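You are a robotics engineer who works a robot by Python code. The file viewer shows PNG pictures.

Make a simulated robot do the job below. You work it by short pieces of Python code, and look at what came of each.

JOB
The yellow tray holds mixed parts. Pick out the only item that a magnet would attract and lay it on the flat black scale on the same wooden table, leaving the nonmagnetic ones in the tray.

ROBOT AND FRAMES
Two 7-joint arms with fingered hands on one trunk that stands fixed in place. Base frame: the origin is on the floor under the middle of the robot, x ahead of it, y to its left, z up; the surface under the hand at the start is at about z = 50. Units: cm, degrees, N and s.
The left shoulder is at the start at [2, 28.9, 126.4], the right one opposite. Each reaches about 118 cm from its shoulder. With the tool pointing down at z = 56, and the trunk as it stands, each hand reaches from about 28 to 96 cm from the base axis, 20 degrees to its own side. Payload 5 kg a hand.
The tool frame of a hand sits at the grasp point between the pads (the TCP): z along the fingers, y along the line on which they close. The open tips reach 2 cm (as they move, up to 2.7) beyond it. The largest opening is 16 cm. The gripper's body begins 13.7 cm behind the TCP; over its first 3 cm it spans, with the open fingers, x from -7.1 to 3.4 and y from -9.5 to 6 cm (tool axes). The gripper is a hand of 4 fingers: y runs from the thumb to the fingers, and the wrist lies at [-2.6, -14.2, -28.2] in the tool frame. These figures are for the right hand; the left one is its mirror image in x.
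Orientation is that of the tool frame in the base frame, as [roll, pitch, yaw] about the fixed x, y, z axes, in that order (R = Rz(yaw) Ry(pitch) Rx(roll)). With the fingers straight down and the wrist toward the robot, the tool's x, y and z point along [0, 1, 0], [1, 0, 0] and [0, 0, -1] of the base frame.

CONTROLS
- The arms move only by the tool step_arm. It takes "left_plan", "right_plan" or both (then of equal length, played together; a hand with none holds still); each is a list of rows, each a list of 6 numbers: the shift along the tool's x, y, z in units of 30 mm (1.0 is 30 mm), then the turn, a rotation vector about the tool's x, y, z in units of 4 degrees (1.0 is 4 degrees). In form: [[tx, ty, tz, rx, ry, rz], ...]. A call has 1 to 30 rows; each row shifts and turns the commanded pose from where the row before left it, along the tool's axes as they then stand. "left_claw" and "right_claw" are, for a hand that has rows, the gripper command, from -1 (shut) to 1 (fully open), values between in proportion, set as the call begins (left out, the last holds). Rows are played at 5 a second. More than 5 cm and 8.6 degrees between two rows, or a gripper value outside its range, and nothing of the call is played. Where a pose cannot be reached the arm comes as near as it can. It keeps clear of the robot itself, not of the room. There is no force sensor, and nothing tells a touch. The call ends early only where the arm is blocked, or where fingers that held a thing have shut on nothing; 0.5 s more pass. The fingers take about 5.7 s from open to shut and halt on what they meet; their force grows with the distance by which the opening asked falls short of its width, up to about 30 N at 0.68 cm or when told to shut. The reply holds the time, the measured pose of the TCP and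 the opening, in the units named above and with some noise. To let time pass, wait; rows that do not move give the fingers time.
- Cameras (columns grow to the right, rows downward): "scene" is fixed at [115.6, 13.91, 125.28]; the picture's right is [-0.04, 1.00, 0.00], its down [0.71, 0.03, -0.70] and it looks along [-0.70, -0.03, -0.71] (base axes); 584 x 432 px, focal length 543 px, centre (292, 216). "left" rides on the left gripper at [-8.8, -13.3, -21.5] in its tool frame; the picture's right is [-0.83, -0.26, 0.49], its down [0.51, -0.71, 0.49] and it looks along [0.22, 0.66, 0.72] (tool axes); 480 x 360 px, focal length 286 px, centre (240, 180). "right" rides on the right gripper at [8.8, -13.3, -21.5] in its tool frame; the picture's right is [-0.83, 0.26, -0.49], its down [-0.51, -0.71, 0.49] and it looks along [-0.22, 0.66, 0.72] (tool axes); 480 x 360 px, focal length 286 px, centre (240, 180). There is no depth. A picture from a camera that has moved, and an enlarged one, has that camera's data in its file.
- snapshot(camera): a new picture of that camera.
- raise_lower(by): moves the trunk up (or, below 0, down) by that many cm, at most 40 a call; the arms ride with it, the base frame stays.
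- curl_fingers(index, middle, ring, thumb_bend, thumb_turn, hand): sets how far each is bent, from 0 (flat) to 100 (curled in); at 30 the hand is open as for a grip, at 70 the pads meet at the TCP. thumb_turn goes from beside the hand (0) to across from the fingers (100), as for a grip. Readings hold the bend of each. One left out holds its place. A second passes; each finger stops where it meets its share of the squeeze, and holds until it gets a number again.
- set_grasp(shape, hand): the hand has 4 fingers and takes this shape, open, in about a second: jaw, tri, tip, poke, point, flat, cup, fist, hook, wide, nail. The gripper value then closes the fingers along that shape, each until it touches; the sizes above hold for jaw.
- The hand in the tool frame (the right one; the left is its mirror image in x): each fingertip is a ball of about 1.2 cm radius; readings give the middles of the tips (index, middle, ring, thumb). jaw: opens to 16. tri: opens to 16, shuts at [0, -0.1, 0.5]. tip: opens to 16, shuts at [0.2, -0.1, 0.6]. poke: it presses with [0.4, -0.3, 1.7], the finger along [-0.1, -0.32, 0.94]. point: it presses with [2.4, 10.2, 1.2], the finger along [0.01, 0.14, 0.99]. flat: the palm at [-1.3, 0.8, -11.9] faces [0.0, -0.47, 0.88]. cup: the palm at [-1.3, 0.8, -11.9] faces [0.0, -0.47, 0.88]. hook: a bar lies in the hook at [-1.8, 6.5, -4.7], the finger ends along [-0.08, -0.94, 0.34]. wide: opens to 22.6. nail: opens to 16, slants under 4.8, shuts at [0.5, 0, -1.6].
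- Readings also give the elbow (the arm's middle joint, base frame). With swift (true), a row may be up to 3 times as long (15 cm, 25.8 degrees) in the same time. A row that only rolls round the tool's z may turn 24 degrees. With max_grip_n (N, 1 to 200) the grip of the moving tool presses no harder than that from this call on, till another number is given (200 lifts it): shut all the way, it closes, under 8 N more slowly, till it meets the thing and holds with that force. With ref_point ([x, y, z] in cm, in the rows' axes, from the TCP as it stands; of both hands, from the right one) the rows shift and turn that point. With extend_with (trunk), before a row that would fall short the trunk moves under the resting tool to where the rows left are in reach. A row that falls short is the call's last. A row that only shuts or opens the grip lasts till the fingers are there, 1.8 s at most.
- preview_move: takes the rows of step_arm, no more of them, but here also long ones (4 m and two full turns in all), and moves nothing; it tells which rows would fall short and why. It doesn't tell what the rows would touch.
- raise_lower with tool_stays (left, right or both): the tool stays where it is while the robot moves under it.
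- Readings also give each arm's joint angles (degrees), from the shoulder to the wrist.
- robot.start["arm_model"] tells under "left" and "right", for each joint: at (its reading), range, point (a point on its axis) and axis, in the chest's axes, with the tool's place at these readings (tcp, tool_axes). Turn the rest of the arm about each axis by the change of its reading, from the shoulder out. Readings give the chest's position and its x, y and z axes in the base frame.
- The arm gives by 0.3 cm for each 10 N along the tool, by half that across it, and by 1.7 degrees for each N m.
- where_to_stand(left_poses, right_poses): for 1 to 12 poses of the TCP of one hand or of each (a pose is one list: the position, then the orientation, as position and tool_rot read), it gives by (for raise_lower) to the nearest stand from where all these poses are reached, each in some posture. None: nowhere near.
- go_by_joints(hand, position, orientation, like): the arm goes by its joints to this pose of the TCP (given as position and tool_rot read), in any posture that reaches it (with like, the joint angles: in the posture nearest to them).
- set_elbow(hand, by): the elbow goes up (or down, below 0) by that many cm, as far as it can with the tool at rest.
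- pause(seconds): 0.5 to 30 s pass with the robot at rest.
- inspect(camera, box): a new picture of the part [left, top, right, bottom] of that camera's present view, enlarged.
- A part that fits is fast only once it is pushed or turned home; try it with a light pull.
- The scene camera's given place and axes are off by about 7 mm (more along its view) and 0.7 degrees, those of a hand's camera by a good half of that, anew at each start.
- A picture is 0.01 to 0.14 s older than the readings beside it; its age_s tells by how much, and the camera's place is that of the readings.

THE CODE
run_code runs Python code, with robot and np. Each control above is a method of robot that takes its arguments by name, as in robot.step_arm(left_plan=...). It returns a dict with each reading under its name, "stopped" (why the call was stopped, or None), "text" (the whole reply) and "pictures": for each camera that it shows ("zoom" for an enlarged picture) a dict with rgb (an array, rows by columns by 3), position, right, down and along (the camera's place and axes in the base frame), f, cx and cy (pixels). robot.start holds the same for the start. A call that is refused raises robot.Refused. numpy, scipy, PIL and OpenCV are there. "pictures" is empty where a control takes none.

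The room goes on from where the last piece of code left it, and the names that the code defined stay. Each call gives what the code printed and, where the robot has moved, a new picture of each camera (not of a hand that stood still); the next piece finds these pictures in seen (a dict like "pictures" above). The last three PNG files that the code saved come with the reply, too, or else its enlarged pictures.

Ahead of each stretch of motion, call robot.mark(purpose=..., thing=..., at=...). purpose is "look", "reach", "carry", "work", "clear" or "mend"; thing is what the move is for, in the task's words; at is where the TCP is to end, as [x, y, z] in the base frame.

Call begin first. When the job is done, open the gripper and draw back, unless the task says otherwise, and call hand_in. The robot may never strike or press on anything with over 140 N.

Request:
begin()

```text
The code runs in /workdir/runs/start0.
time_s: 0.0
left_position: [73.07, 39.49, 74.74]
left_tool_rot: [-179.9, 0.0, 90.2]
left_width: 15.96
left_shape: jaw
left_bend: [30.0, 30.0, 30.0, 30.0, 97.0]
left_fingertips: [[-1.09, 9.14, 0.51], [1.96, 9.22, 0.59], [4.81, 9.29, 0.0], [0.02, -9.29, 0.3]]
left_joint angles: [115.7, 16.2, -1.6, 97.8, -14.4, 19.6, -2.0]
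left_elbow: [42.04, 41.31, 141.76]
right_position: [73.01, -15.99, 75.2]
right_tool_rot: [-179.9, 0.0, 90.0]
right_width: 15.97
right_shape: jaw
right_bend: [30.0, 30.0, 30.0, 30.0, 97.0]
right_fingertips: [[1.09, 9.1, 0.52], [-1.88, 9.12, 0.57], [-4.84, 9.39, 0.0], [-0.02, -9.35, 0.23]]
right_joint angles: [115.6, -5.7, 7.8, 99.3, 23.0, 22.8, -17.5]
right_elbow: [43.43, -23.91, 142.52]
trunk travel left (down, up): [-26.6, 42.4]
chest position: [1.15, 0.28, 126.28]
chest axes: [[1.0, 0.0, -0.0088], [0.0, 1.0, -0.0016], [0.0088, 0.0016, 1.0]]
at 0 s; pictures: scene, right, left
```

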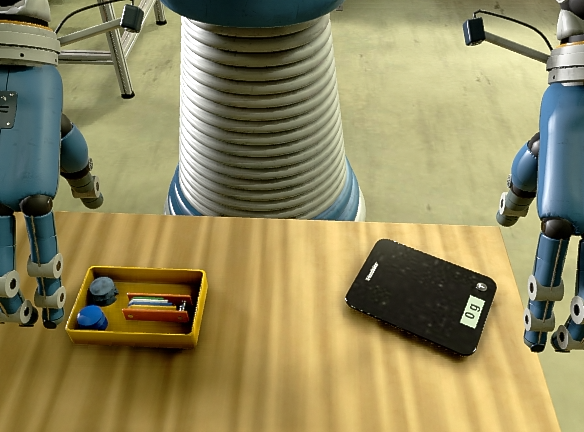

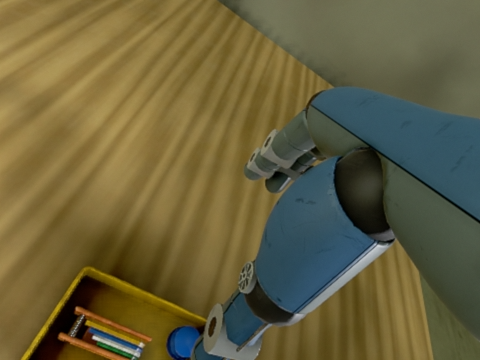

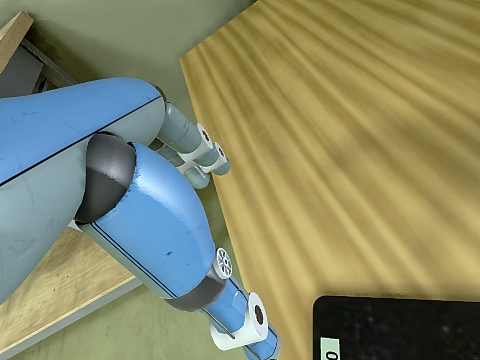

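```python
from PIL import Image
def save(p,n):
    Image.fromarray(np.asarray(p['rgb']).astype('uint8')).save(n)
def meta(p): return {k:v for k,v in p.items() if k!='rgb'}
a=robot.inspect(camera='scene',box=[55,245,225,365]); z1=a['pictures']['zoom']; save(z1,'a.png'); print(meta(z1), z1['rgb'].shape)
a=robot.inspect(camera='scene',box=[115,275,205,340]); z2=a['pictures']['zoom']; save(z2,'b.png'); print(meta(z2))
a=robot.inspect(camera='right',box=[40,270,160,360]); z3=a['pictures']['zoom']; save(z3,'c.png'); print(meta(z3))
print(robot.start.keys())
print({k:meta(v) for k,v in robot.start['pictures'].items()})
```

```text
{'position': array([115.6 ,  13.91, 125.28]), 'right': array([-0.0437,  0.999 ,  0.    ]), 'down': array([ 0.7117,  0.0311, -0.7018]), 'along': array([-0.7011, -0.0306, -0.7124]), 'f': 1865.8, 'cx': 814.2, 'cy': -89.7, 'age_s': 0.027} (432, 584, 3)
{'position': array([115.6 ,  13.91, 125.28]), 'right': array([-0.0437,  0.999 ,  0.    ]), 'down': array([ 0.7117,  0.0311, -0.7018]), 'along': array([-0.7011, -0.0306, -0.7124]), 'f': 3524.3, 'cx': 1148.5, 'cy': -377.7, 'age_s': 0.027}
{'position': array([59.64, -7.1 , 96.9 ]), 'right': array([ 0.2597, -0.8341,  0.4866]), 'down': array([-0.7089, -0.5068, -0.4906]), 'along': array([ 0.6558, -0.2176, -0.7229]), 'f': 1145.9, 'cx': 800.0, 'cy': -360.0, 'age_s': 0.035}
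dict_keys(['stopped', 'text', 'time_s', 'left_position', 'left_tool_rot', 'left_width', 'left_shape', 'left_bend', 'left_fingertips', 'left_joint angles', 'left_elbow', 'right_position', 'right_tool_rot', 'right_width', 'right_shape', 'right_bend', 'right_fingertips', 'right_joint angles', 'right_elbow', 'trunk travel left (down, up)', 'chest position', 'chest axes', 'pictures', 'arm_model'])
{'scene': {'position': array([115.6 ,  13.91, 125.28]), 'right': array([-0.0437,  0.999 ,  0.    ]), 'down': array([ 0.7117,  0.0311, -0.7018]), 'along': array([-0.7011, -0.0306, -0.7124]), 'f': 543.1, 'cx': 292.0, 'cy': 216.0, 'age_s': 0.027}, 'right': {'position': array([59.64, -7.1 , 96.9 ]), 'right': array([ 0.2597, -0.8341,  0.4866]), 'down': array([-0.7089, -0.5068, -0.4906]), 'along': array([ 0.6558, -0.2176, -0.7229]), 'f': 286.5, 'cx': 240.0, 'cy': 180.0, 'age_s': 0.035}, 'left': {'position': array([59.83, 30.67, 96.16]), 'right': array([-0.2597, -0.8357, -0.4839]), 'down': array([-0.7107,  0.5047, -0.4901]), 'along': array([ 0.6538,  0.2166, -0.7251]), 'f': 286.5, 'cx': 240.0, 'cy': 180.0, 'age_s': 0.026}}
at 0 s; pictures: a.png, b.png, c.png
```

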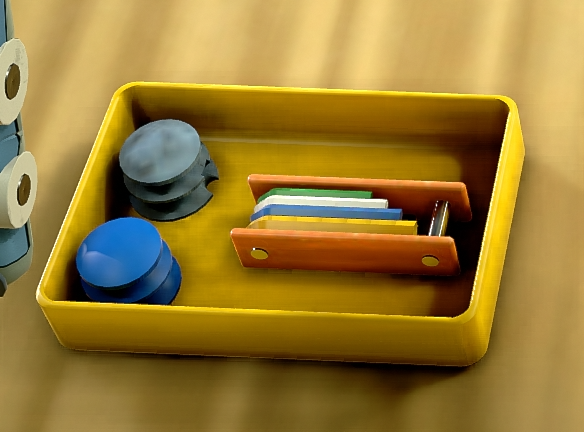

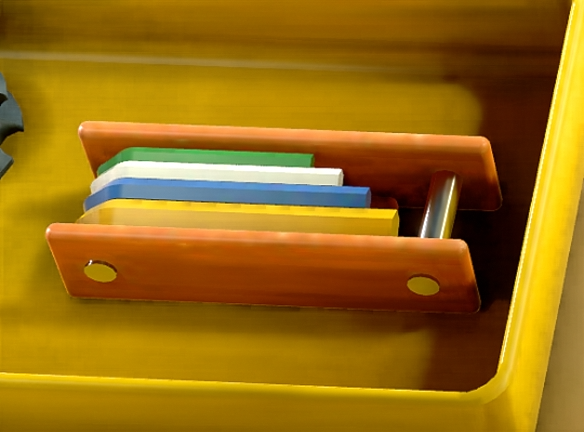

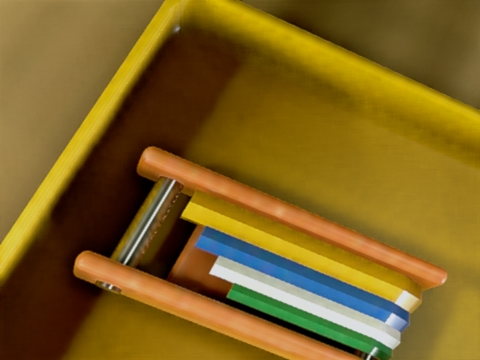

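```python
a=robot.inspect(camera='scene',box=[68,270,138,338]); z4=a['pictures']['zoom']; save(z4,'a.png'); print(meta(z4), z4['rgb'].shape)
a=robot.inspect(camera='scene',box=[335,230,510,365]); z5=a['pictures']['zoom']; save(z5,'b.png'); print(meta(z5))
a=robot.inspect(camera='right',box=[10,240,230,360]); z6=a['pictures']['zoom']; save(z6,'c.png'); print(meta(z6))
print(robot.start['arm_model'])
```

```text
{'position': array([115.6 ,  13.91, 125.28]), 'right': array([-0.0437,  0.999 ,  0.    ]), 'down': array([ 0.7117,  0.0311, -0.7018]), 'along': array([-0.7011, -0.0306, -0.7124]), 'f': 3450.5, 'cx': 1492.7, 'cy': -343.1, 'age_s': 0.027} (432, 584, 3)
{'position': array([115.6 ,  13.91, 125.28]), 'right': array([-0.0437,  0.999 ,  0.    ]), 'down': array([ 0.7117,  0.0311, -0.7018]), 'along': array([-0.7011, -0.0306, -0.7124]), 'f': 1738.0, 'cx': -125.6, 'cy': -44.8, 'age_s': 0.027}
{'position': array([59.64, -7.1 , 96.9 ]), 'right': array([ 0.2597, -0.8341,  0.4866]), 'down': array([-0.7089, -0.5068, -0.4906]), 'along': array([ 0.6558, -0.2176, -0.7229]), 'f': 625.0, 'cx': 501.8, 'cy': -32.7, 'age_s': 0.035}
{'left': {'at': [115.7, 16.22, -1.59, 97.76, -14.37, 19.63, -2.04], 'range': [[-66.0, 170.0], [-23.0, 147.0], [-147.0, 147.0], [2.0, 144.0], [-164.0, 164.0], [-115.0, 115.0], [-172.0, 172.0]], 'point': [[0.89, 20.62, 0.14], [0.89, 28.7, 0.15], [12.45, 32.44, 5.84], [40.92, 41.26, 16.01], [48.23, 42.1, 4.51], [57.05, 41.83, -22.14], [60.43, 41.84, -26.47]], 'axis': [[0.0, -1.0, -0.0016], [-0.4416, -0.0015, 0.8972], [-0.8615, -0.2787, -0.4245], [-0.2628, 0.96, -0.0969], [-0.3143, 0.0098, 0.9493], [0.0282, -0.9994, 0.0197], [-0.6148, -0.0018, 0.7887]], 'slides': [False, False, False, False, False, False, False], 'tcp': [71.76, 39.25, -50.1], 'tool_axes': [[-0.0002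, 1.0, 0.0022], [0.9999, 0.0002, 0.0164], [0.0164, 0.0022, -0.9999]]}, 'right': {'at': [115.63, -5.66, 7.81, 99.26, 23.04, 22.83, -17.46], 'range': [[-66.0, 170.0], [-23.0, 147.0], [-147.0, 147.0], [2.0, 144.0], [-164.0, 164.0], [-115.0, 115.0], [-172.0, 172.0]], 'point': [[0.89, -21.03, 0.07], [0.89, -29.11, 0.06], [12.88, -27.8, 5.94], [42.31, -24.26, 16.56], [49.24, -22.27, 4.96], [56.96, -18.93, -21.82], [60.34, -18.92, -26.16]], 'axis': [[0.0, -1.0, -0.0016], [0.4404, 0.0015, -0.8978], [0.8934, 0.098, 0.4384], [-0.1476, 0.9858, 0.0805], [0.275, 0.1191, -0.954], [-0.2361, -0.9536, -0.1871], [0.6151, 0.0024, -0.7885]], 'slides': [False, False, False, False, False, False, False], 'tcp': [71.67, -16.21, -49.77], 'tool_axes': [[-0.0006, 1.0, 0.0026], [0.9999, 0.0005, 0.0167], [0.0167, 0.0026, -0.9999]]}}
at 0 s; pictures: a.png, b.png, c.png
```

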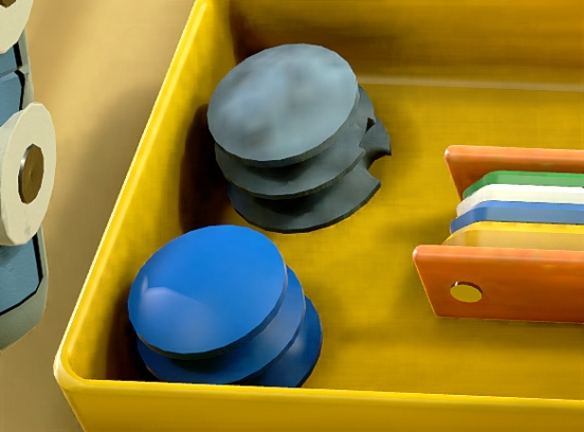

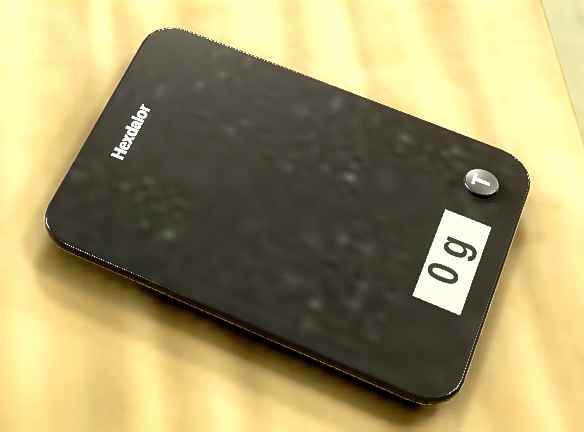

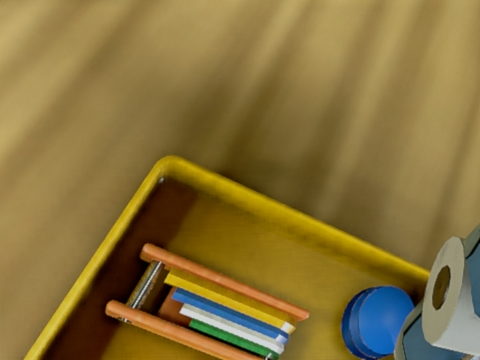

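```python
def ray(p,u,v):
    d=np.array(p['along'])+np.array(p['right'])*(u-p['cx'])/p['f']+np.array(p['down'])*(v-p['cy'])/p['f']
    return np.array(p['position'],float), d/np.linalg.norm(d)
def tri(*obs):
    A=np.zeros((3,3));b=np.zeros(3);R=[ray(*o) for o in obs]
    for o,d in R:
        M=np.eye(3)-np.outer(d,d);A+=M;b+=M@o
    x=np.linalg.solve(A,b)
    return x.round(2),[round(float(np.linalg.norm(np.cross(x-o,d))),2) for o,d in R]
def onz(p,u,v,z):
    o,d=ray(p,u,v);return (o+d*(z-o[2])/d[2]).round(2)
def proj(p,x):
    d=np.array(x)-p['position'];z=d@p['along']
    return np.array([p['cx']+p['f']*(d@p['right'])/z,p['cy']+p['f']*(d@p['down'])/z])
print('near plate +y top',tri((z2,462,242),(z3,146,155)))
print('near plate -y top',tri((z2,50,227),(z3,444,275)))
print('far plate +y top',tri((z2,486,140),(z3,81,260)))
print('yellow key end',tri((z2,398,212),(z3,184,211)))
print('blue key end',tri((z2,370,189),(z3,198,241)))
print('white key end',tri((z2,343,171),(z3,211,269)))
print('green key end',tri((z2,314,156),(z3,228,293)))
print('tray corner +x+y',tri((z1,468,316),(z6,168,160)))
S=robot.start['pictures']
print('scale corner',tri((z5,455,400),(S['left'],316,298)))
a=robot.inspect(camera='left',box=[300,270,420,360]); z7=a['pictures']['zoom']; save(z7,'c.png'); print(meta(z7))
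a=robot.inspect(camera='right',box=[155,310,221,360]); z8=a['pictures']['zoom']; save(z8,'b.png'); print(meta(z8))
```

```text
near plate +y top (array([66.36, -5.6 , 52.57]), [0.41, 0.41])
near plate -y top (array([ 66.51, -15.82,  52.93]), [0.46, 0.46])
far plate +y top (array([63.24, -5.6 , 52.5 ]), [0.45, 0.45])
yellow key end (array([65.4 , -7.45, 52.36]), [0.46, 0.46])
blue key end (array([64.8 , -8.28, 52.45]), [0.47, 0.47])
white key end (array([64.27, -9.06, 52.44]), [0.46, 0.46])
green key end (array([63.86, -9.87, 52.48]), [0.46, 0.46])
tray corner +x+y (array([70.96, -3.92, 53.32]), [0.45, 0.45])
scale corner (array([71.98, 39.21, 52.37]), [0.12, 0.12])
{'position': array([59.83, 30.67, 96.16]), 'right': array([-0.2597, -0.8357, -0.4839]), 'down': array([-0.7107,  0.5047, -0.4901]), 'along': array([ 0.6538,  0.2166, -0.7251]), 'f': 1145.9, 'cx': -240.0, 'cy': -360.0, 'age_s': 0.026}
{'position': array([59.64, -7.1 , 96.9 ]), 'right': array([ 0.2597, -0.8341,  0.4866]), 'down': array([-0.7089, -0.5068, -0.4906]), 'along': array([ 0.6558, -0.2176, -0.7229]), 'f': 2062.6, 'cx': 614.4, 'cy': -936.0, 'age_s': 0.035}
at 0 s; pictures: c.png, b.png
```

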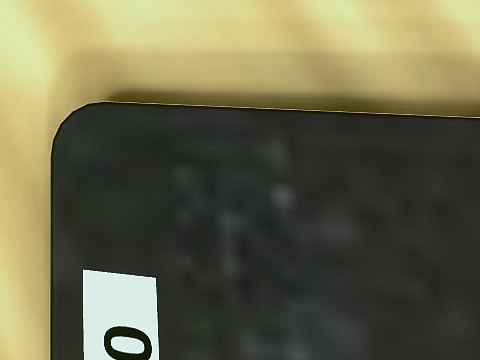

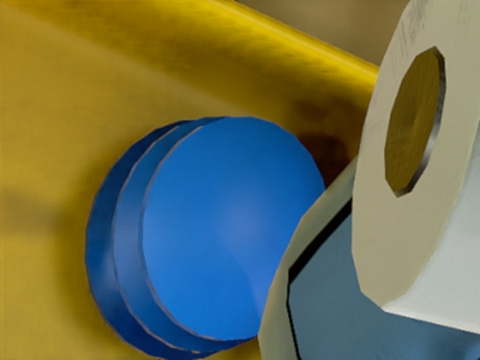

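```python
from scipy.spatial.transform import Rotation as Rot
from PIL import ImageDraw
def Rm(rpy): return Rot.from_euler('xyz',rpy,degrees=True).as_matrix()
def tips(r,h): 
    return np.array(r[h+'_position'])+np.array(r[h+'_fingertips'])@Rm(r[h+'_tool_rot']).T
def overlay(p,pts,n,rad=1.2):
    im=Image.fromarray(np.asarray(p['rgb']).astype('uint8'));d=ImageDraw.Draw(im)
    for x in pts:
        u,v=proj(p,x);r=p['f']*rad/((np.array(x)-p['position'])@p['along'])
        d.ellipse([u-r,v-r,u+r,v+r],outline=(255,0,0))
    im.save(n)
r0=robot.start
print(tips(r0,'right'),tips(r0,'left'))
z9=robot.inspect(camera='scene',box=[0,160,240,338])['pictures']['zoom']; overlay(z9,tips(r0,'right'),'a.png')
z10=robot.inspect(camera='scene',box=[344,185,584,363])['pictures']['zoom']; overlay(z10,tips(r0,'left'),'b.png')
overlay(S['right'],tips(r0,'right'),'c.png')
for n,(u,v) in dict(a=(123,83),b=(515,97),c=(472,320),d=(35,300)).items(): print('tray',n,onz(z1,u,v,53.4))
for n,(u,v) in dict(a=(158,20),b=(540,160),c=(455,412),d=(35,235),T=(481,182),disp=(452,262)).items(): print('scale',n,onz(z5,u,v,52.2))
```

```text
[[ 82.10907857 -14.9         74.6641183 ]
 [ 82.12899127 -17.87        74.61408347]
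 [ 82.3999857  -20.83        75.18361137]
 [ 63.65961282 -16.01        74.98631917]] [[82.21284509 38.43190804 74.21404848]
 [82.28205837 41.48216822 74.13390897]
 [82.34313922 44.3323988  74.7237859 ]
 [63.77947734 39.47756995 74.45621456]]
tray a [ 58.36 -22.87  53.4 ]
tray b [58.39 -3.33 53.4 ]
tray c [71.07 -3.26 53.4 ]
tray d [ 70.9  -23.02  53.4 ]
scale a [48.15 27.13 52.2 ]
scale b [57.33 46.6  52.2 ]
scale c [72.52 39.28 52.2 ]
scale d [63.31 19.82 52.2 ]
scale T [58.93 43.19 52.2 ]
scale disp [64.04 40.73 52.2 ]
at 0 s; pictures: a.png, b.png, c.png
```

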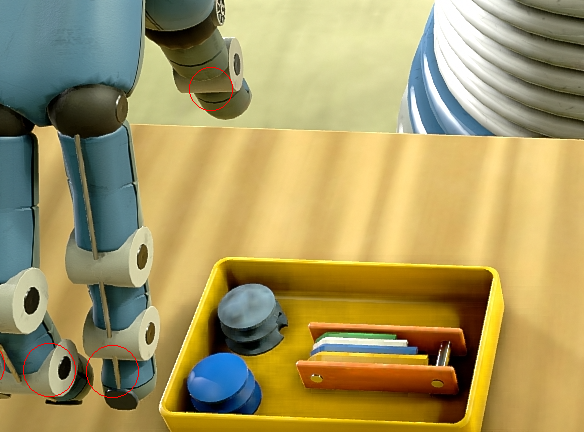

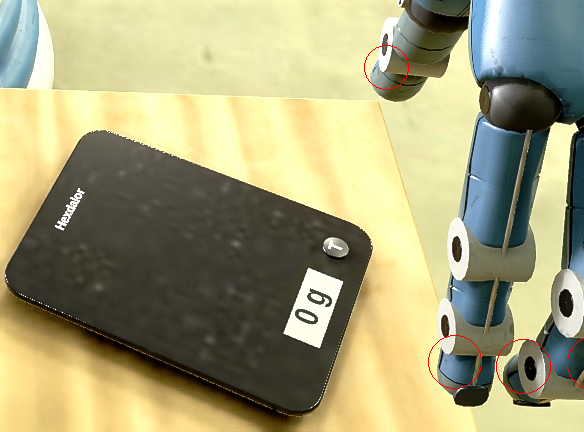

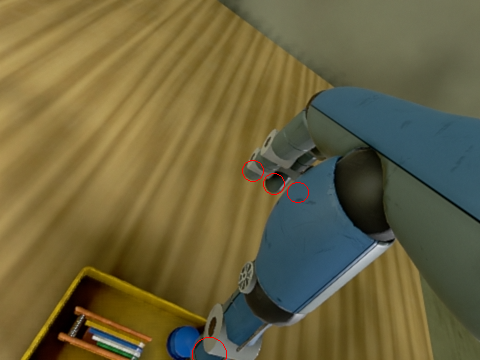

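```python
def zoomat(cam,pic,x,half):
    u,v=proj(pic,x);H,W=pic['rgb'].shape[:2]
    hw=half*W/H
    u=min(max(u,hw),W-hw);v=min(max(v,half),H-half)
    return robot.inspect(camera=cam,box=[int(round(u-hw)),int(round(v-half)),int(round(u+hw)),int(round(v+half))])['pictures']['zoom']
tR=tips(r0,'right');tL=tips(r0,'left')
q1=zoomat('scene',S['scene'],tR[3],36);overlay(q1,tR,'a.png');print(proj(q1,tR[3]))
q2=zoomat('scene',S['scene'],tL[3],36);overlay(q2,tL,'b.png');print(proj(q2,tL[3]))
q3=zoomat('right',S['right'],tR[1],40);overlay(q3,tR,'c.png');print(proj(q3,tR[0]),proj(q3,tR[1]))
```

```text
[291.68091818 214.15939255]
[291.83774143 215.04455685]
[145.33874513 119.94308565] [239.22011809 179.48869283]
at 0 s; pictures: a.png, b.png, c.png
```

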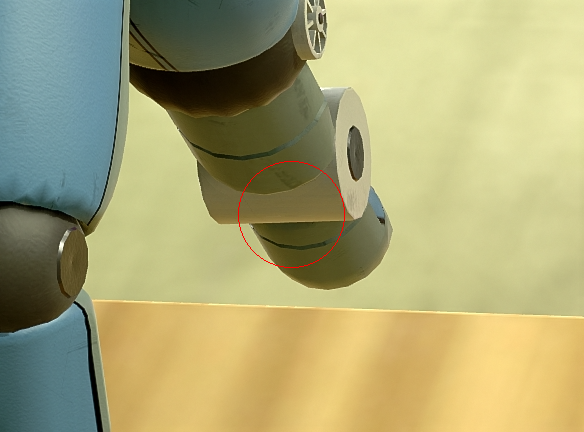

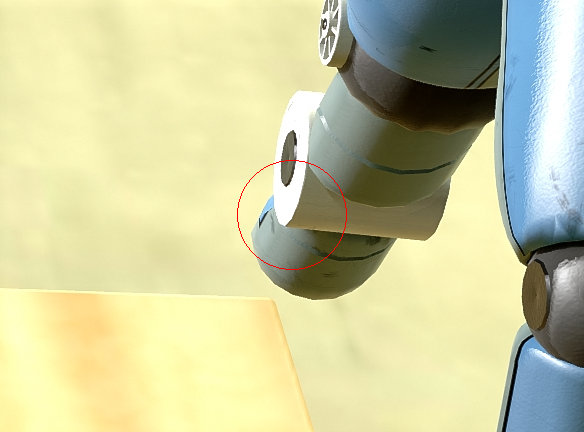

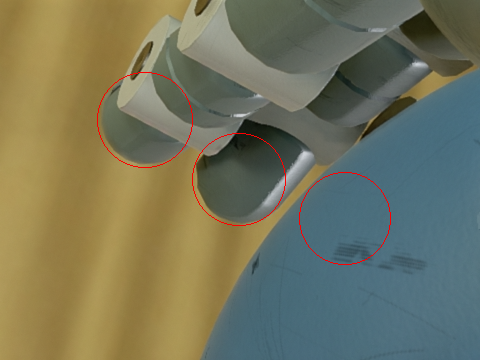

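```python
from scipy.optimize import least_squares
def corr(p,c):
    B=np.array([p['right'],p['down'],p['along']]).T
    B2=B@Rot.from_rotvec(c[3:],degrees=True).as_matrix()
    q=dict(p);q['position']=np.array(p['position'])+B@c[:3];q['right'],q['down'],q['along']=B2.T;return q
CI={'s':0,'r':1,'l':2}
known=[('s',q1,328,226,tR[3],5),('s',q2,320,235,tL[3],5),('s',z9,128,375,tR[0],4),('s',z10,464,370,tL[0],4),('r',q3,147,118,tR[0],3),('r',q3,241,177,tR[1],3)]
pts={'near+y':[('s',z2,462,242,4),('r',z3,146,155,3)],'near-y':[('s',z2,50,227,4),('r',z3,444,275,3)],'far+y':[('s',z2,486,140,4),('r',z3,81,260,3)],
'yk':[('s',z2,398,212,3),('r',z3,184,211,3)],'bk':[('s',z2,370,189,3),('r',z3,198,241,3)],'wk':[('s',z2,343,171,3),('r',z3,211,269,3)],'gk':[('s',z2,314,156,3),('r',z3,228,293,3)],
'tray++':[('s',z1,468,316,4),('r',z6,168,160,3)],
'disp1':[('s',z5,461,315,1.5),('l',z7,83,269,1.5)],'disp2':[('s',z5,413,295,1.5),('l',z7,156,278,1.5)]}
def BA():
    names=list(pts)
    X0=np.array([tri(*[(o[1],o[2],o[3]) for o in pts[n]])[0] for n in names])
    sig=np.array([[.5,.5,.9,.5,.5,.5],[.3,.3,.4,.3,.3,.3],[.3,.3,.4,.3,.3,.3]])
    def f(x):
        C=x[:18].reshape(3,6);X=x[18:].reshape(-1,3);r=list((C/sig).ravel())
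        for c,p,u,v,P,s in known: r+=list((proj(corr(p,C[CI[c]]),P)-[u,v])/s)
        for n,P in zip(names,X):
            for c,p,u,v,s in pts[n]: r+=list((proj(corr(p,C[CI[c]]),P)-[u,v])/s)
        return np.array(r)
    s=least_squares(f,np.r_[np.zeros(18),X0.ravel()])
    sd=np.sqrt(np.diag(np.linalg.inv(s.jac.T@s.jac)))[18:].reshape(-1,3)
    C=s.x[:18].reshape(3,6);print(C.round(2),'cost',round(s.cost,1))
    X=dict(zip(names,s.x[18:].reshape(-1,3)))
    for n,e in zip(names,sd): print(n,X[n].round(2),e.round(2))
    return C,X
C,X=BA()
zt=X['near+y'][2]
for n,(u,v) in dict(a=(83,125),b=(486,140),c=(462,242),d=(50,227)).items(): print('keyset',n,onz(corr(z2,C[0]),u,v,zt))
for n,(u,v) in dict(a=(123,83),b=(515,97),c=(472,320),d=(35,300)).items(): print('tray',n,onz(corr(z1,C[0]),u,v,X['tray++'][2]))
for n,(u,v) in dict(a=(158,20),b=(540,160),c=(455,412),d=(35,235),T=(481,182),disp=(452,262)).items(): print('scale',n,onz(corr(z5,C[0]),u,v,X['disp1'][2]))
for z in [49.5,50,50.5,51]: print(z,'plate bottom',onz(corr(z2,C[0]),72,297,z),onz(corr(z2,C[0]),478,313,z),'tray bottom',onz(corr(z1,C[0]),270,358,z))
```

```text
[[-0.23 -0.24 -0.32  0.08 -0.32 -0.19]
 [-0.03  0.02 -0.22 -0.05 -0.07  0.11]
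 [ 0.4  -0.11 -0.14  0.04  0.28 -0.17]] cost 2.9
near+y [66.26 -5.87 52.97] [0.18 0.12 0.32]
near-y [ 66.41 -16.14  53.1 ] [0.17 0.15 0.32]
far+y [63.16 -5.88 52.96] [0.19 0.12 0.34]
yk [65.3  -7.73 52.75] [0.18 0.12 0.31]
bk [64.71 -8.55 52.83] [0.18 0.12 0.32]
wk [64.17 -9.34 52.81] [0.18 0.12 0.32]
gk [ 63.77 -10.16  52.83] [0.18 0.13 0.32]
tray++ [70.84 -4.19 53.69] [0.19 0.15 0.38]
disp1 [66.98 39.92 52.65] [0.32 0.22 0.53]
disp2 [65.94 37.78 52.66] [0.33 0.2  0.53]
keyset a [ 63.21 -16.18  52.97]
keyset b [63.17 -5.86 52.97]
keyset c [66.27 -5.89 52.97]
keyset d [ 66.33 -16.18  52.97]
tray a [ 58.37 -23.71  53.69]
tray b [58.31 -4.09 53.69]
tray c [71.03 -3.94 53.69]
tray d [ 70.96 -23.77  53.69]
scale a [48.02 26.36 52.65]
scale b [57.12 45.87 52.65]
scale c [72.36 38.64 52.65]
scale d [63.24 19.14 52.65]
scale T [58.73 42.47 52.65]
scale disp [63.87 40.04 52.65]
49.5 plate bottom [ 66.07 -16.47  49.5 ] [66.04 -6.01 49.5 ] tray bottom [ 70.92 -13.96  49.5 ]
50 plate bottom [ 66.39 -16.27  50.  ] [66.36 -5.88 50.  ] tray bottom [ 71.21 -13.78  50.  ]
50.5 plate bottom [ 66.72 -16.07  50.5 ] [66.69 -5.75 50.5 ] tray bottom [ 71.5 -13.6  50.5]
51 plate bottom [ 67.04 -15.88  51.  ] [67.02 -5.62 51.  ] tray bottom [ 71.8  -13.42  51.  ]
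at 0 s; pictures: none, as the robot has not moved
```

```python
Rdown=Rm([180,0,90])
def rows_from(p0,R0,poses):
    rows=[];p=np.array(p0,float);R=R0
    for q,Q in poses:
        t=R.T@(np.array(q)-p)/3.0; w=Rot.from_matrix(R.T@Q).as_rotvec(degrees=True)/4
        rows.append([float(x) for x in np.r_[t,w]]);p=np.array(q,float);R=Q
    return rows
def ease(n):
    s=np.arange(1,n+1)/n;return s*s*(3-2*s)
def line(p0,R0,p1,R1,n):
    w=Rot.from_matrix(R0.T@R1).as_rotvec()
    return [(np.array(p0)+(np.array(p1)-p0)*s,R0@Rot.from_rotvec(w*s).as_matrix()) for s in ease(n)]
def cur(r): return np.array(r['right_position'],float),Rm(r['right_tool_rot'])
p0,R0=cur(r0)
for yaw in [90,65,105]:
    Rp=Rm([180,0,yaw])
    pv=robot.preview_move(right_plan=rows_from(p0,R0,[([64.75,-11.2,60],Rdown),([64.75,-11.2,53],Rdown),([64.75,-11.2,61],Rdown),([59.3,30.5,61],Rp),([59.3,30.5,55.3],Rp),([59.3,30.5,63],Rp),([60,15,70],Rp)]))
    print(yaw,pv['text'])
```

```text
90 right hand would fall short: row 5 (row 5: the arm would meet the robot's body; short by 1.4 cm and 0.0 degrees; another posture of the arm reaches the last pose; with extend_with the robot looks for a place from which the rows are in reach)
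right fingertips at the last pose, as now bent (base frame): [[69.0, 16.1, 69.7], [69.1, 13.1, 69.6], [69.2, 10.2, 70.2], [50.6, 14.9, 69.9]]
65 right hand would fall short: row 4, 5, 6 (row 4: joint 2 at its end (1 is at the shoulder); short by 4.2 cm and 2.0 degrees; another posture of the arm reaches the last pose; with extend_with the robot looks for a place from which the rows are in reach)
right fingertips at the last pose, as now bent (base frame): [[68.6, 12.1, 69.7], [67.4, 9.3, 69.6], [66.3, 6.7, 70.2], [51.4, 18.9, 69.9]]
105 every row is in reach
right fingertips at the last pose, as now bent (base frame): [[68.4, 18.4, 69.7], [69.2, 15.5, 69.6], [70.1, 12.7, 70.2], [50.9, 12.5, 69.9]]
at 0 s; pictures: scene
```

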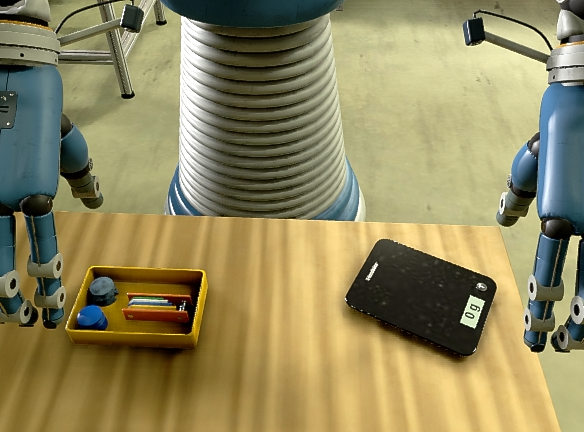

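```python
robot.mark(purpose='reach',thing='steel hex key set (the item a magnet would attract)',at=[64.75,-11.2,53.0])
r=robot.set_grasp(shape='tri',hand='right');print(r['text'])
p0,R0=cur(r)
rows=rows_from(p0,R0,line(p0,R0,[64.75,-11.2,60],Rdown,15))
r=robot.step_arm(right_plan=rows,right_claw=-0.27);print(r['text'])
print(tips(r,'right').round(2))
```

```text
time_s: 0.9
left_position: [73.04, 39.47, 74.73]
left_tool_rot: [-179.9, 0.0, 90.2]
left_width: 15.96
left_shape: jaw
left_bend: [30.0, 30.0, 30.0, 30.0, 97.0]
left_fingertips: [[-1.09, 9.14, 0.51], [1.96, 9.22, 0.59], [4.81, 9.29, 0.0], [0.02, -9.29, 0.3]]
left_joint angles: [115.7, 16.3, -1.5, 97.7, -14.4, 19.5, -2.0]
left_elbow: [42.04, 41.31, 141.76]
right_position: [73.04, -16.07, 75.32]
right_tool_rot: [-179.8, 0.1, 90.0]
right_width: 15.79
right_shape: tri
right_bend: [31.0, 30.0, 94.0, 30.0, 97.0]
right_fingertips: [[1.43, 9.12, 0.57], [-1.56, 9.18, 0.59], [-4.54, -1.12, -8.42], [-0.02, -9.35, 0.23]]
right_joint angles: [115.7, -5.8, 7.7, 99.2, 23.2, 22.7, -17.5]
right_elbow: [43.51, -24.15, 142.59]
trunk travel left (down, up): [-26.6, 42.4]
chest position: [1.11, 0.29, 126.28]
chest axes: [[1.0, 0.0, -0.0087], [0.0, 1.0, -0.0016], [0.0087, 0.0016, 1.0]]
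time_s: 5.0
left_position: [73.07, 39.47, 74.73]
left_tool_rot: [-179.9, 0.0, 90.2]
left_width: 15.96
left_shape: jaw
left_bend: [30.0, 30.0, 30.0, 30.0, 97.0]
left_fingertips: [[-1.09, 9.14, 0.51], [1.96, 9.22, 0.59], [4.81, 9.29, 0.0], [0.02, -9.29, 0.3]]
left_joint angles: [115.7, 16.2, -1.5, 97.6, -14.4, 19.4, -2.0]
left_elbow: [42.04, 41.31, 141.76]
right_position: [64.57, -11.07, 60.05]
right_tool_rot: [-179.8, 0.1, 90.0]
right_width: 5.96
right_shape: tri
right_bend: [55.0, 56.0, 95.0, 55.0, 100.0]
right_fingertips: [[1.51, 4.16, 0.59], [-1.47, 4.14, 0.59], [-4.49, -1.06, -8.7], [-0.02, -4.3, 0.43]]
right_joint angles: [98.4, -10.1, 9.7, 96.3, 22.1, 37.7, -13.7]
right_elbow: [46.13, -20.81, 129.66]
right joints allow a turn about the tool's z of: [140.0, -60.0]
trunk travel left (down, up): [-26.6, 42.4]
chest position: [0.92, 0.26, 126.28]
chest axes: [[1.0, 0.0, -0.0085], [0.0, 1.0, -0.0019], [0.0085, 0.0019, 1.0]]
[[ 68.73  -9.56  59.44]
 [ 68.71 -12.54  59.45]
 [ 63.54 -15.54  68.76]
 [ 60.27 -11.09  59.64]]
at 5 s; pictures: scene, right
```

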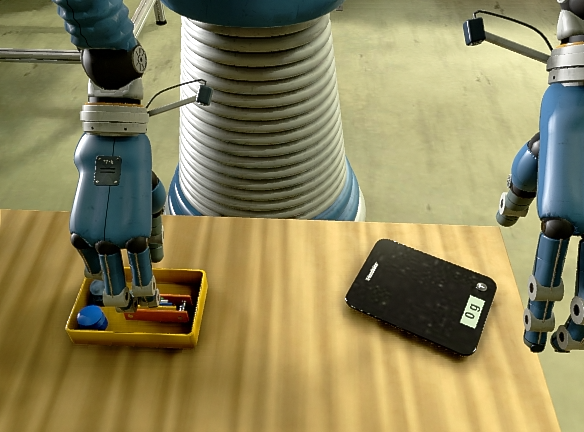

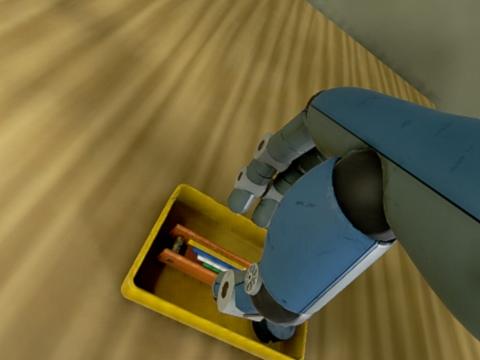

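```python
r1=r;t1=tips(r1,'right')
y1=robot.inspect(camera='right',box=[150,195,270,285])['pictures']['zoom'];overlay(y1,t1,'a.png')
y2=robot.inspect(camera='right',box=[100,175,346,360])['pictures']['zoom'];overlay(y2,t1,'b.png')
y3=robot.inspect(camera='scene',box=[55,230,225,356])['pictures']['zoom'];overlay(corr(y3,C[0]),t1,'c.png')
for n in ['near+y','far+y','yk','bk','wk','gk']: print(n,proj(corr(y1,C[1]),X[n]).round(0))
print(proj(corr(y2,C[1]),X['tray++']))
```

```text
near+y [109. 129.]
far+y [ 60. 227.]
yk [151. 192.]
bk [170. 223.]
wk [188. 254.]
gk [209. 280.]
[160.78537028  22.70324779]
at 5 s; pictures: a.png, b.png, c.png
```

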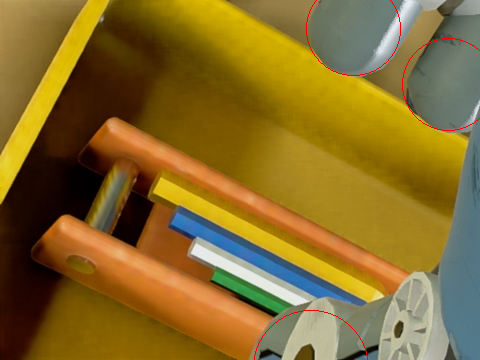

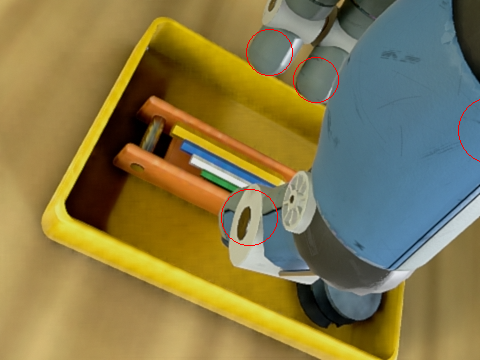

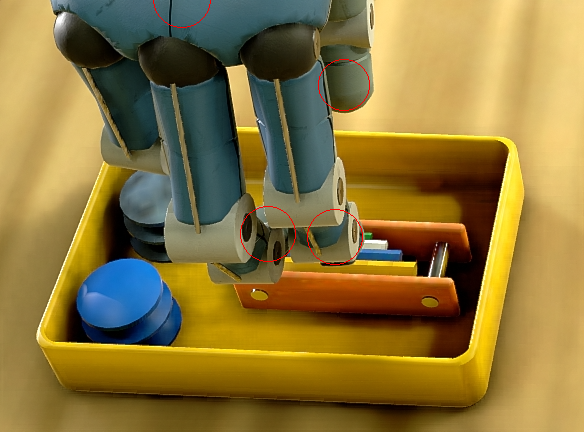

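```python
y4=robot.inspect(camera='right',box=[195,120,341,230])['pictures']['zoom'];overlay(y4,t1,'a.png')
y5=robot.inspect(camera='right',box=[190,250,310,340])['pictures']['zoom'];overlay(y5,t1,'b.png')
y6=robot.inspect(camera='scene',box=[65,205,220,320])['pictures']['zoom'];overlay(corr(y6,C[0]),t1,'c.png')
for n,uv in {'near+y':(111,125),'far+y':(63,221),'yk':(153,186),'bk':(173,218),'wk':(191,248),'gk':(213,275)}.items(): pts[n].append(('r',y1,*uv,3))
pts['tray++'].append(('r',y2,162,21,3))
C,X=BA()
```

```text
[[-0.23 -0.19 -0.32  0.12 -0.33 -0.18]
 [-0.05  0.06 -0.08  0.04 -0.02  0.28]
 [ 0.41 -0.11 -0.14  0.04  0.28 -0.17]] cost 3.5
near+y [66.37 -5.85 53.18] [0.11 0.08 0.17]
near-y [ 66.51 -16.05  53.3 ] [0.13 0.12 0.23]
far+y [63.3  -5.83 53.21] [0.11 0.09 0.18]
yk [65.43 -7.67 52.98] [0.11 0.08 0.16]
bk [64.83 -8.5  53.07] [0.11 0.08 0.16]
wk [64.31 -9.28 53.05] [0.11 0.09 0.16]
gk [ 63.9  -10.1   53.08] [0.11 0.09 0.17]
tray++ [70.93 -4.19 53.87] [0.15 0.12 0.24]
disp1 [66.98 39.9  52.66] [0.32 0.21 0.53]
disp2 [65.93 37.76 52.67] [0.33 0.19 0.53]
at 5 s; pictures: a.png, b.png, c.png
```

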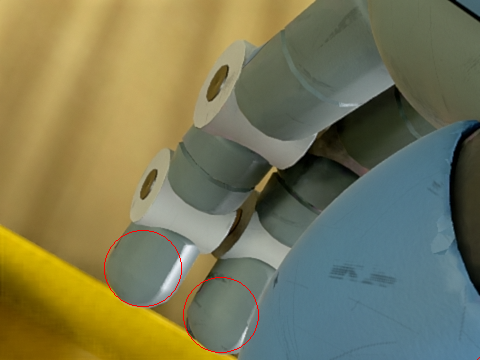

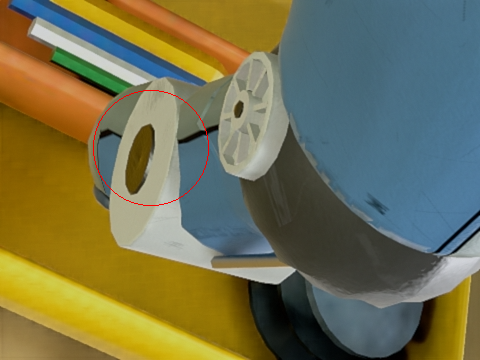

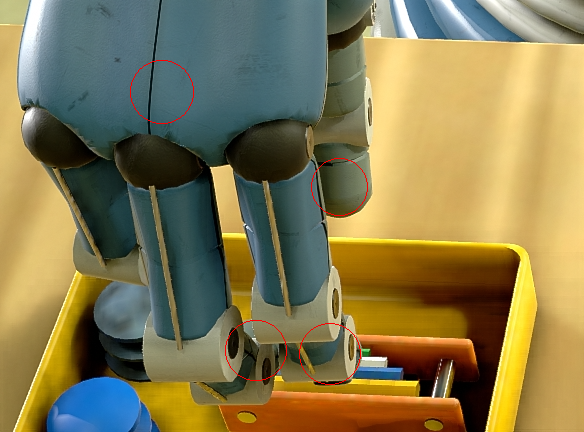

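```python
s6=corr(y6,C[0]);r4=corr(y4,C[1]);r5=corr(y5,C[1]);r2=corr(y2,C[1]);rr1=corr(y1,C[1])
print('index DIP',tri((s6,352,347),(r4,148,184)))
print('index PIP',tri((s6,336,303),(r4,217,82)))
print('middle DIP',tri((s6,267,372),(r4,232,225)))
print('thumb IP',tri((s6,370,112),(r5,139,159)))
def ony(p,u,v,y):
    o,d=ray(p,u,v);return (o+d*(y-o[1])/d[1]).round(2)
print('mid PIP',ony(s6,233,343,-11.2),'mid DIP',ony(s6,267,372,-11.2))
print(t1.round(2))
zr=X['tray++'][2]
print('inner rim +x',onz(r2,200,48,zr),onz(r2,300,108,zr),onz(corr(z1,C[0]),300,311,zr))
print('inner rim -x',onz(r2,100,237,zr),onz(r2,280,323,zr),onz(corr(z1,C[0]),330,93,zr))
zt=X['near+y'][2]
print('near plate',onz(rr1,200,170,zt),onz(rr1,380,263,zt),'far plate',onz(rr1,140,261,zt),onz(rr1,250,315,zt))
for z in [50,50.3,50.6]: print(z,'far plate bottom',onz(rr1,60,273,z),onz(rr1,220,353,z),'near',onz(corr(z2,C[0]),270,305,z))
```

```text
index DIP (array([69.85, -8.07, 61.56]), [0.01, 0.01])
index PIP (array([70.77, -7.74, 65.56]), [0.01, 0.01])
middle DIP (array([ 70.75, -11.3 ,  60.99]), [0.05, 0.05])
thumb IP (array([58.64, -9.61, 62.68]), [0.0, 0.0])
mid PIP [ 72.46 -11.2   65.16] mid DIP [ 70.86 -11.2   61.12]
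[[ 68.73  -9.56  59.44]
 [ 68.71 -12.54  59.45]
 [ 63.54 -15.54  68.76]
 [ 60.27 -11.09  59.64]]
inner rim +x [70.58 -7.   53.87] [ 70.36 -14.47  53.87] [ 71.03 -11.66  53.87]
inner rim -x [58.52 -6.41 53.87] [ 58.39 -16.53  53.87] [ 58.61 -13.22  53.87]
near plate [66.43 -8.65 53.18] [ 66.51 -14.71  53.18] far plate [63.3  -8.1  53.18] [ 63.34 -11.45  53.18]
50 far plate bottom [63.3  -6.81 50.  ] [ 63.28 -12.    50.  ] near [ 66.35 -11.21  50.  ]
50.3 far plate bottom [63.19 -6.76 50.3 ] [ 63.17 -11.91  50.3 ] near [ 66.54 -11.11  50.3 ]
50.6 far plate bottom [63.07 -6.72 50.6 ] [ 63.05 -11.82  50.6 ] near [ 66.74 -11.01  50.6 ]
at 5 s; pictures: none, as the robot has not moved
```

```python
def lines(p,segs,n,scale=2):
    im=Image.fromarray(np.asarray(p['rgb']).astype('uint8'));im=im.resize((im.width*scale,im.height*scale),Image.BICUBIC);d=ImageDraw.Draw(im)
    for a,b,c in segs:
        for s in np.linspace(0,1,40):
            u,v=proj(p,np.array(a)*(1-s)+np.array(b)*s)*scale;d.ellipse([u-1,v-1,u+1,v+1],fill=c)
    im.save(n)
def yl(x,z,c,y0=-23,y1=-4.5): return ([x,y0,z],[x,y1,z],c)
segs=[yl(70.85,53.9,'red'),yl(71.2,53.9,'blue'),yl(58.65,53.9,'red'),yl(58.3,53.9,'blue'),yl(66.65,53.1,'cyan',-16.2,-5.7),yl(63.05,53.1,'cyan',-16.2,-5.7),yl(66.65,50.4,'lime',-16.2,-5.7),yl(63.05,50.4,'lime',-16.2,-5.7)]
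y7=robot.inspect(camera='right',box=[110,178,290,313])['pictures']['zoom']
y8=robot.inspect(camera='scene',box=[95,264,215,353])['pictures']['zoom']
lines(corr(y7,C[1]),segs,'a.png');lines(corr(y8,C[0]),segs,'b.png');lines(corr(z3,C[1]),segs,'c.png')
```

```text
at 5 s; pictures: a.png, b.png, c.png
```

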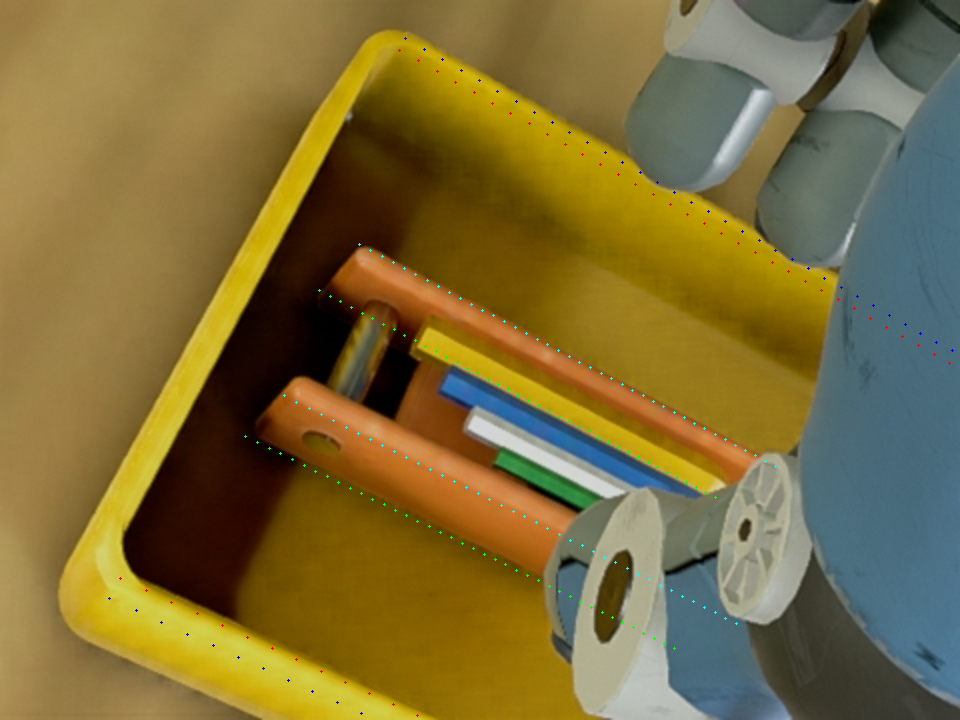

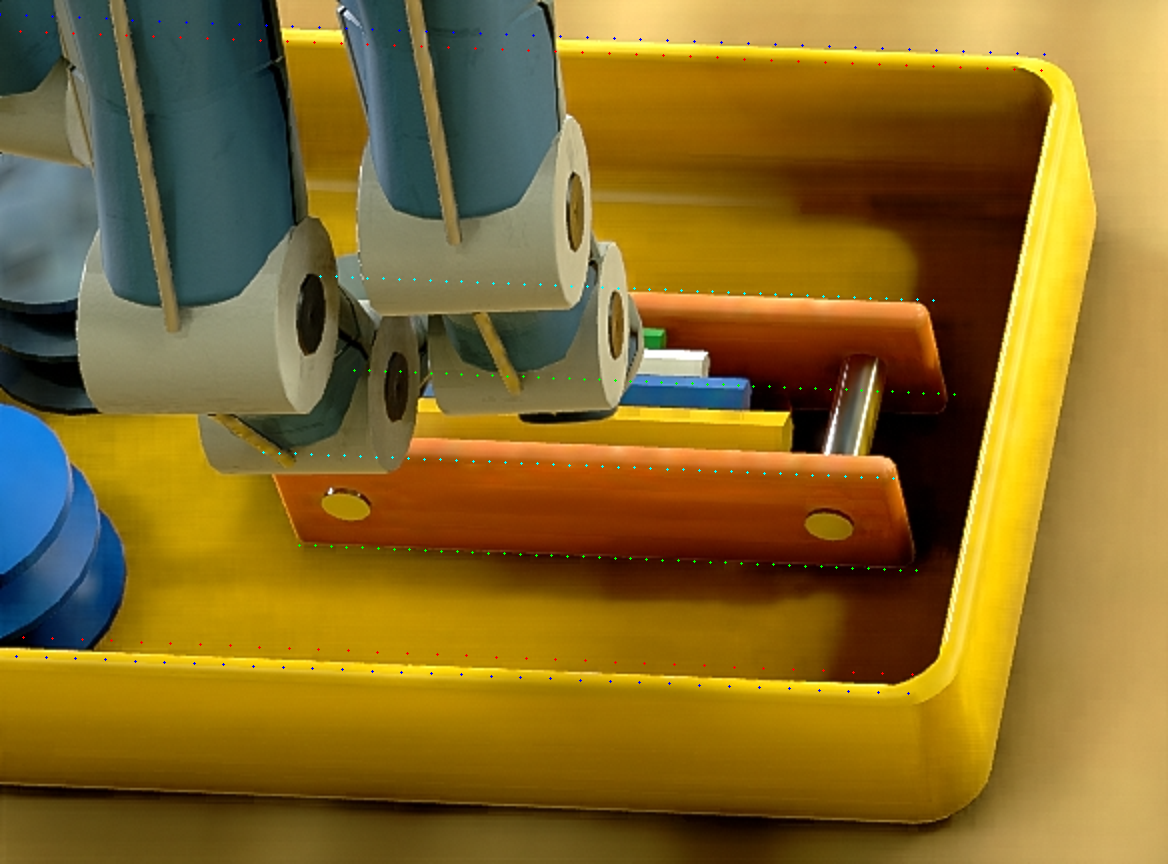

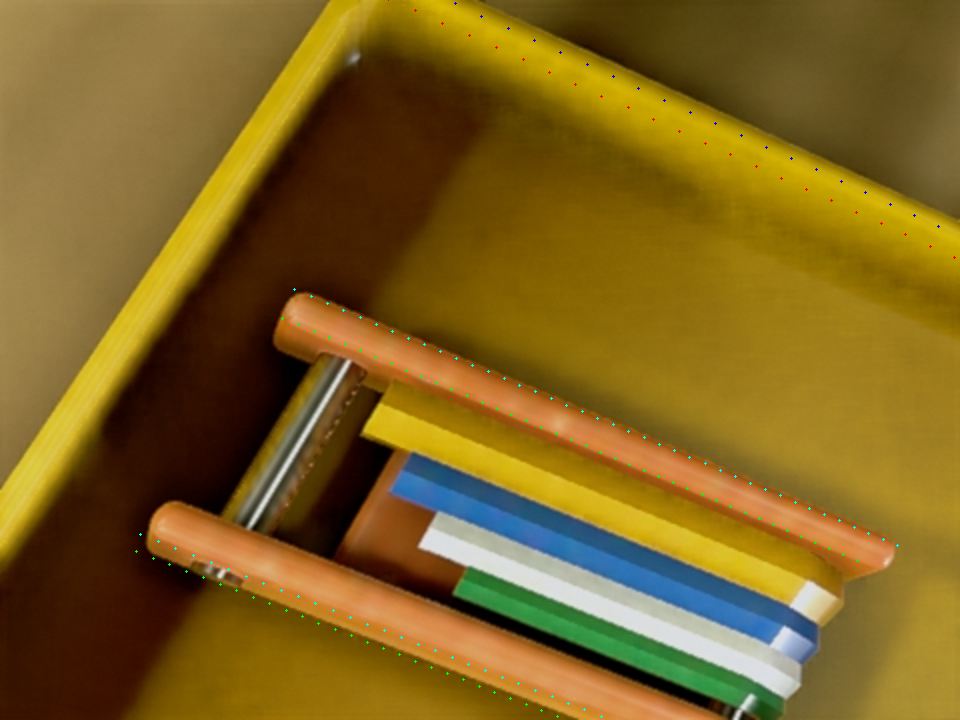

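```python
Rg=Rot.from_euler('y',-3,degrees=True).as_matrix()@Rm([180,0,90.3])
p0,R0=cur(r)
rows=rows_from(p0,R0,line(p0,R0,[64.8,-11.25,55.3],Rg,6))
r=robot.step_arm(right_plan=rows,right_claw=-0.475);print(r['stopped'],r['right_position'],r['right_tool_rot'],r['right_width'],r['right_bend'])
t2=tips(r,'right');print(t2.round(2))
w1=robot.inspect(camera='right',box=[140,140,320,275])['pictures']['zoom']
w2=robot.inspect(camera='scene',box=[80,245,215,345])['pictures']['zoom']
lines(corr(w1,C[1]),segs,'a.png');overlay(corr(w2,C[0]),t2,'b.png');overlay(corr(w1,C[1]),t2,'c.png')
```

```text
None [64.94, -11.34, 55.43] [176.8, -0.1, 90.2] 4.09 [59.0, 59.0, 95.0, 60.0, 100.0]
[[ 68.29  -9.87  54.96]
 [ 68.3  -12.85  54.97]
 [ 63.41 -15.85  64.05]
 [ 61.51 -11.33  54.72]]
at 7 s; pictures: scene, right, a.png, b.png, c.png
```

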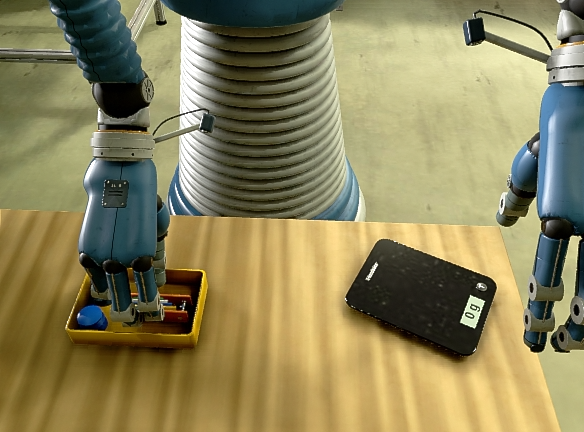

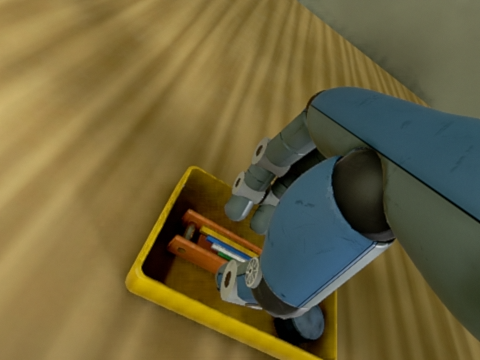

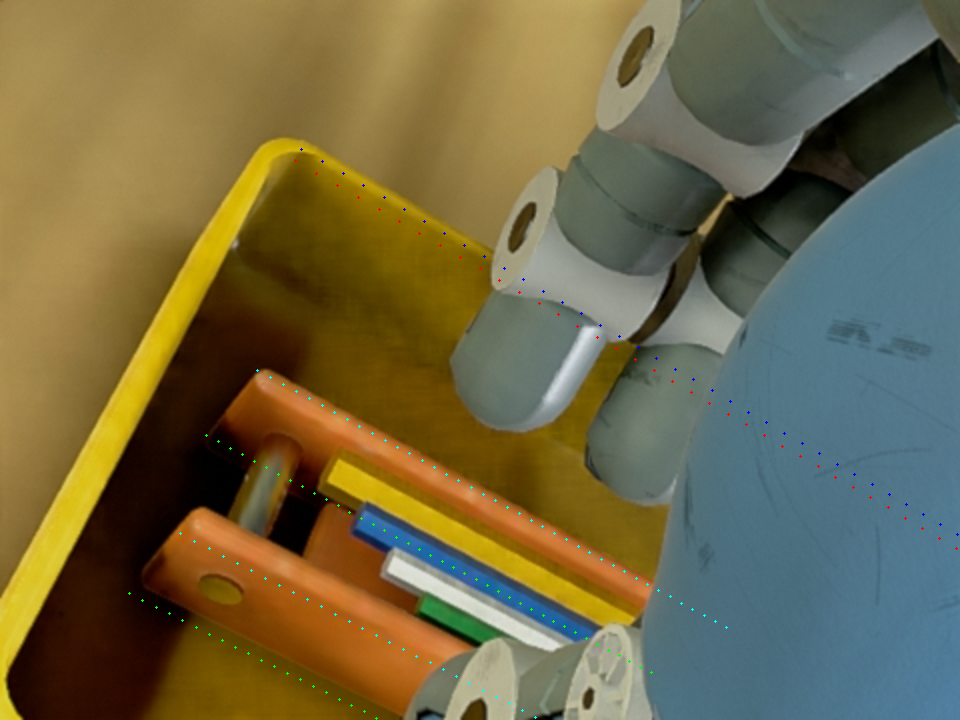

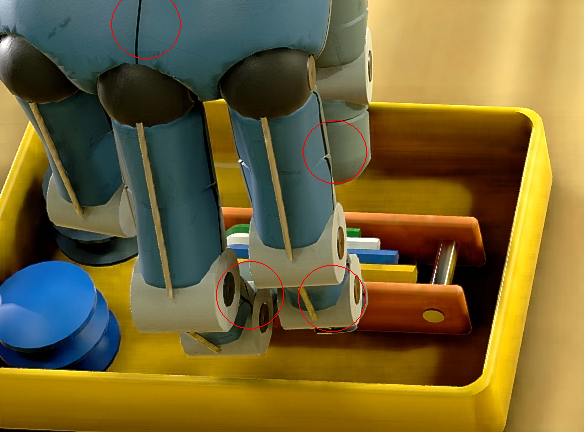

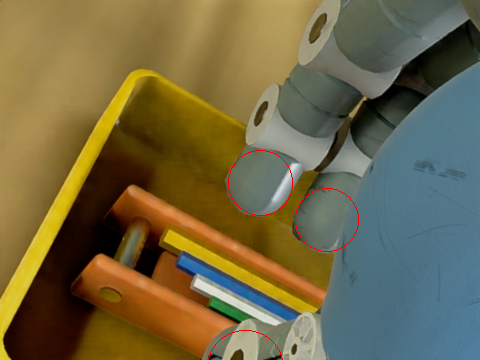

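```python
for n,uv in {'near+y':(132,189),'far+y':(99,258),'yk':(165,235),'bk':(179,259),'wk':(193,282),'gk':(210,302)}.items(): pts[n].append(('r',w1,*uv,2.5))
pts['tray++'].append(('r',w1,141,73,3))
known+= [('r',w1,258,183,t2[0],2),('r',w1,325,220,t2[1],2)]
C,X=BA()
print('mid DIP',ony(corr(w2,C[0]),263,315,-11.55))
```

```text
[[-0.2  -0.14 -0.33  0.17 -0.35 -0.16]
 [ 0.03  0.12 -0.06  0.17 -0.1   0.34]
 [ 0.42 -0.12 -0.14  0.05  0.29 -0.18]] cost 6.5
near+y [66.4  -5.86 53.29] [0.1  0.07 0.15]
near-y [ 66.54 -16.04  53.41] [0.12 0.11 0.22]
far+y [63.33 -5.84 53.32] [0.1  0.07 0.16]
yk [65.47 -7.67 53.1 ] [0.1  0.07 0.14]
bk [64.86 -8.49 53.16] [0.1  0.07 0.14]
wk [64.33 -9.27 53.14] [0.1  0.07 0.15]
gk [ 63.93 -10.09  53.16] [0.1  0.07 0.15]
tray++ [70.96 -4.18 53.97] [0.14 0.09 0.18]
disp1 [66.97 39.87 52.68] [0.32 0.21 0.53]
disp2 [65.92 37.73 52.7 ] [0.33 0.19 0.53]
mid DIP [ 70.21 -11.55  56.68]
at 7 s; pictures: none, as the robot has not moved
```

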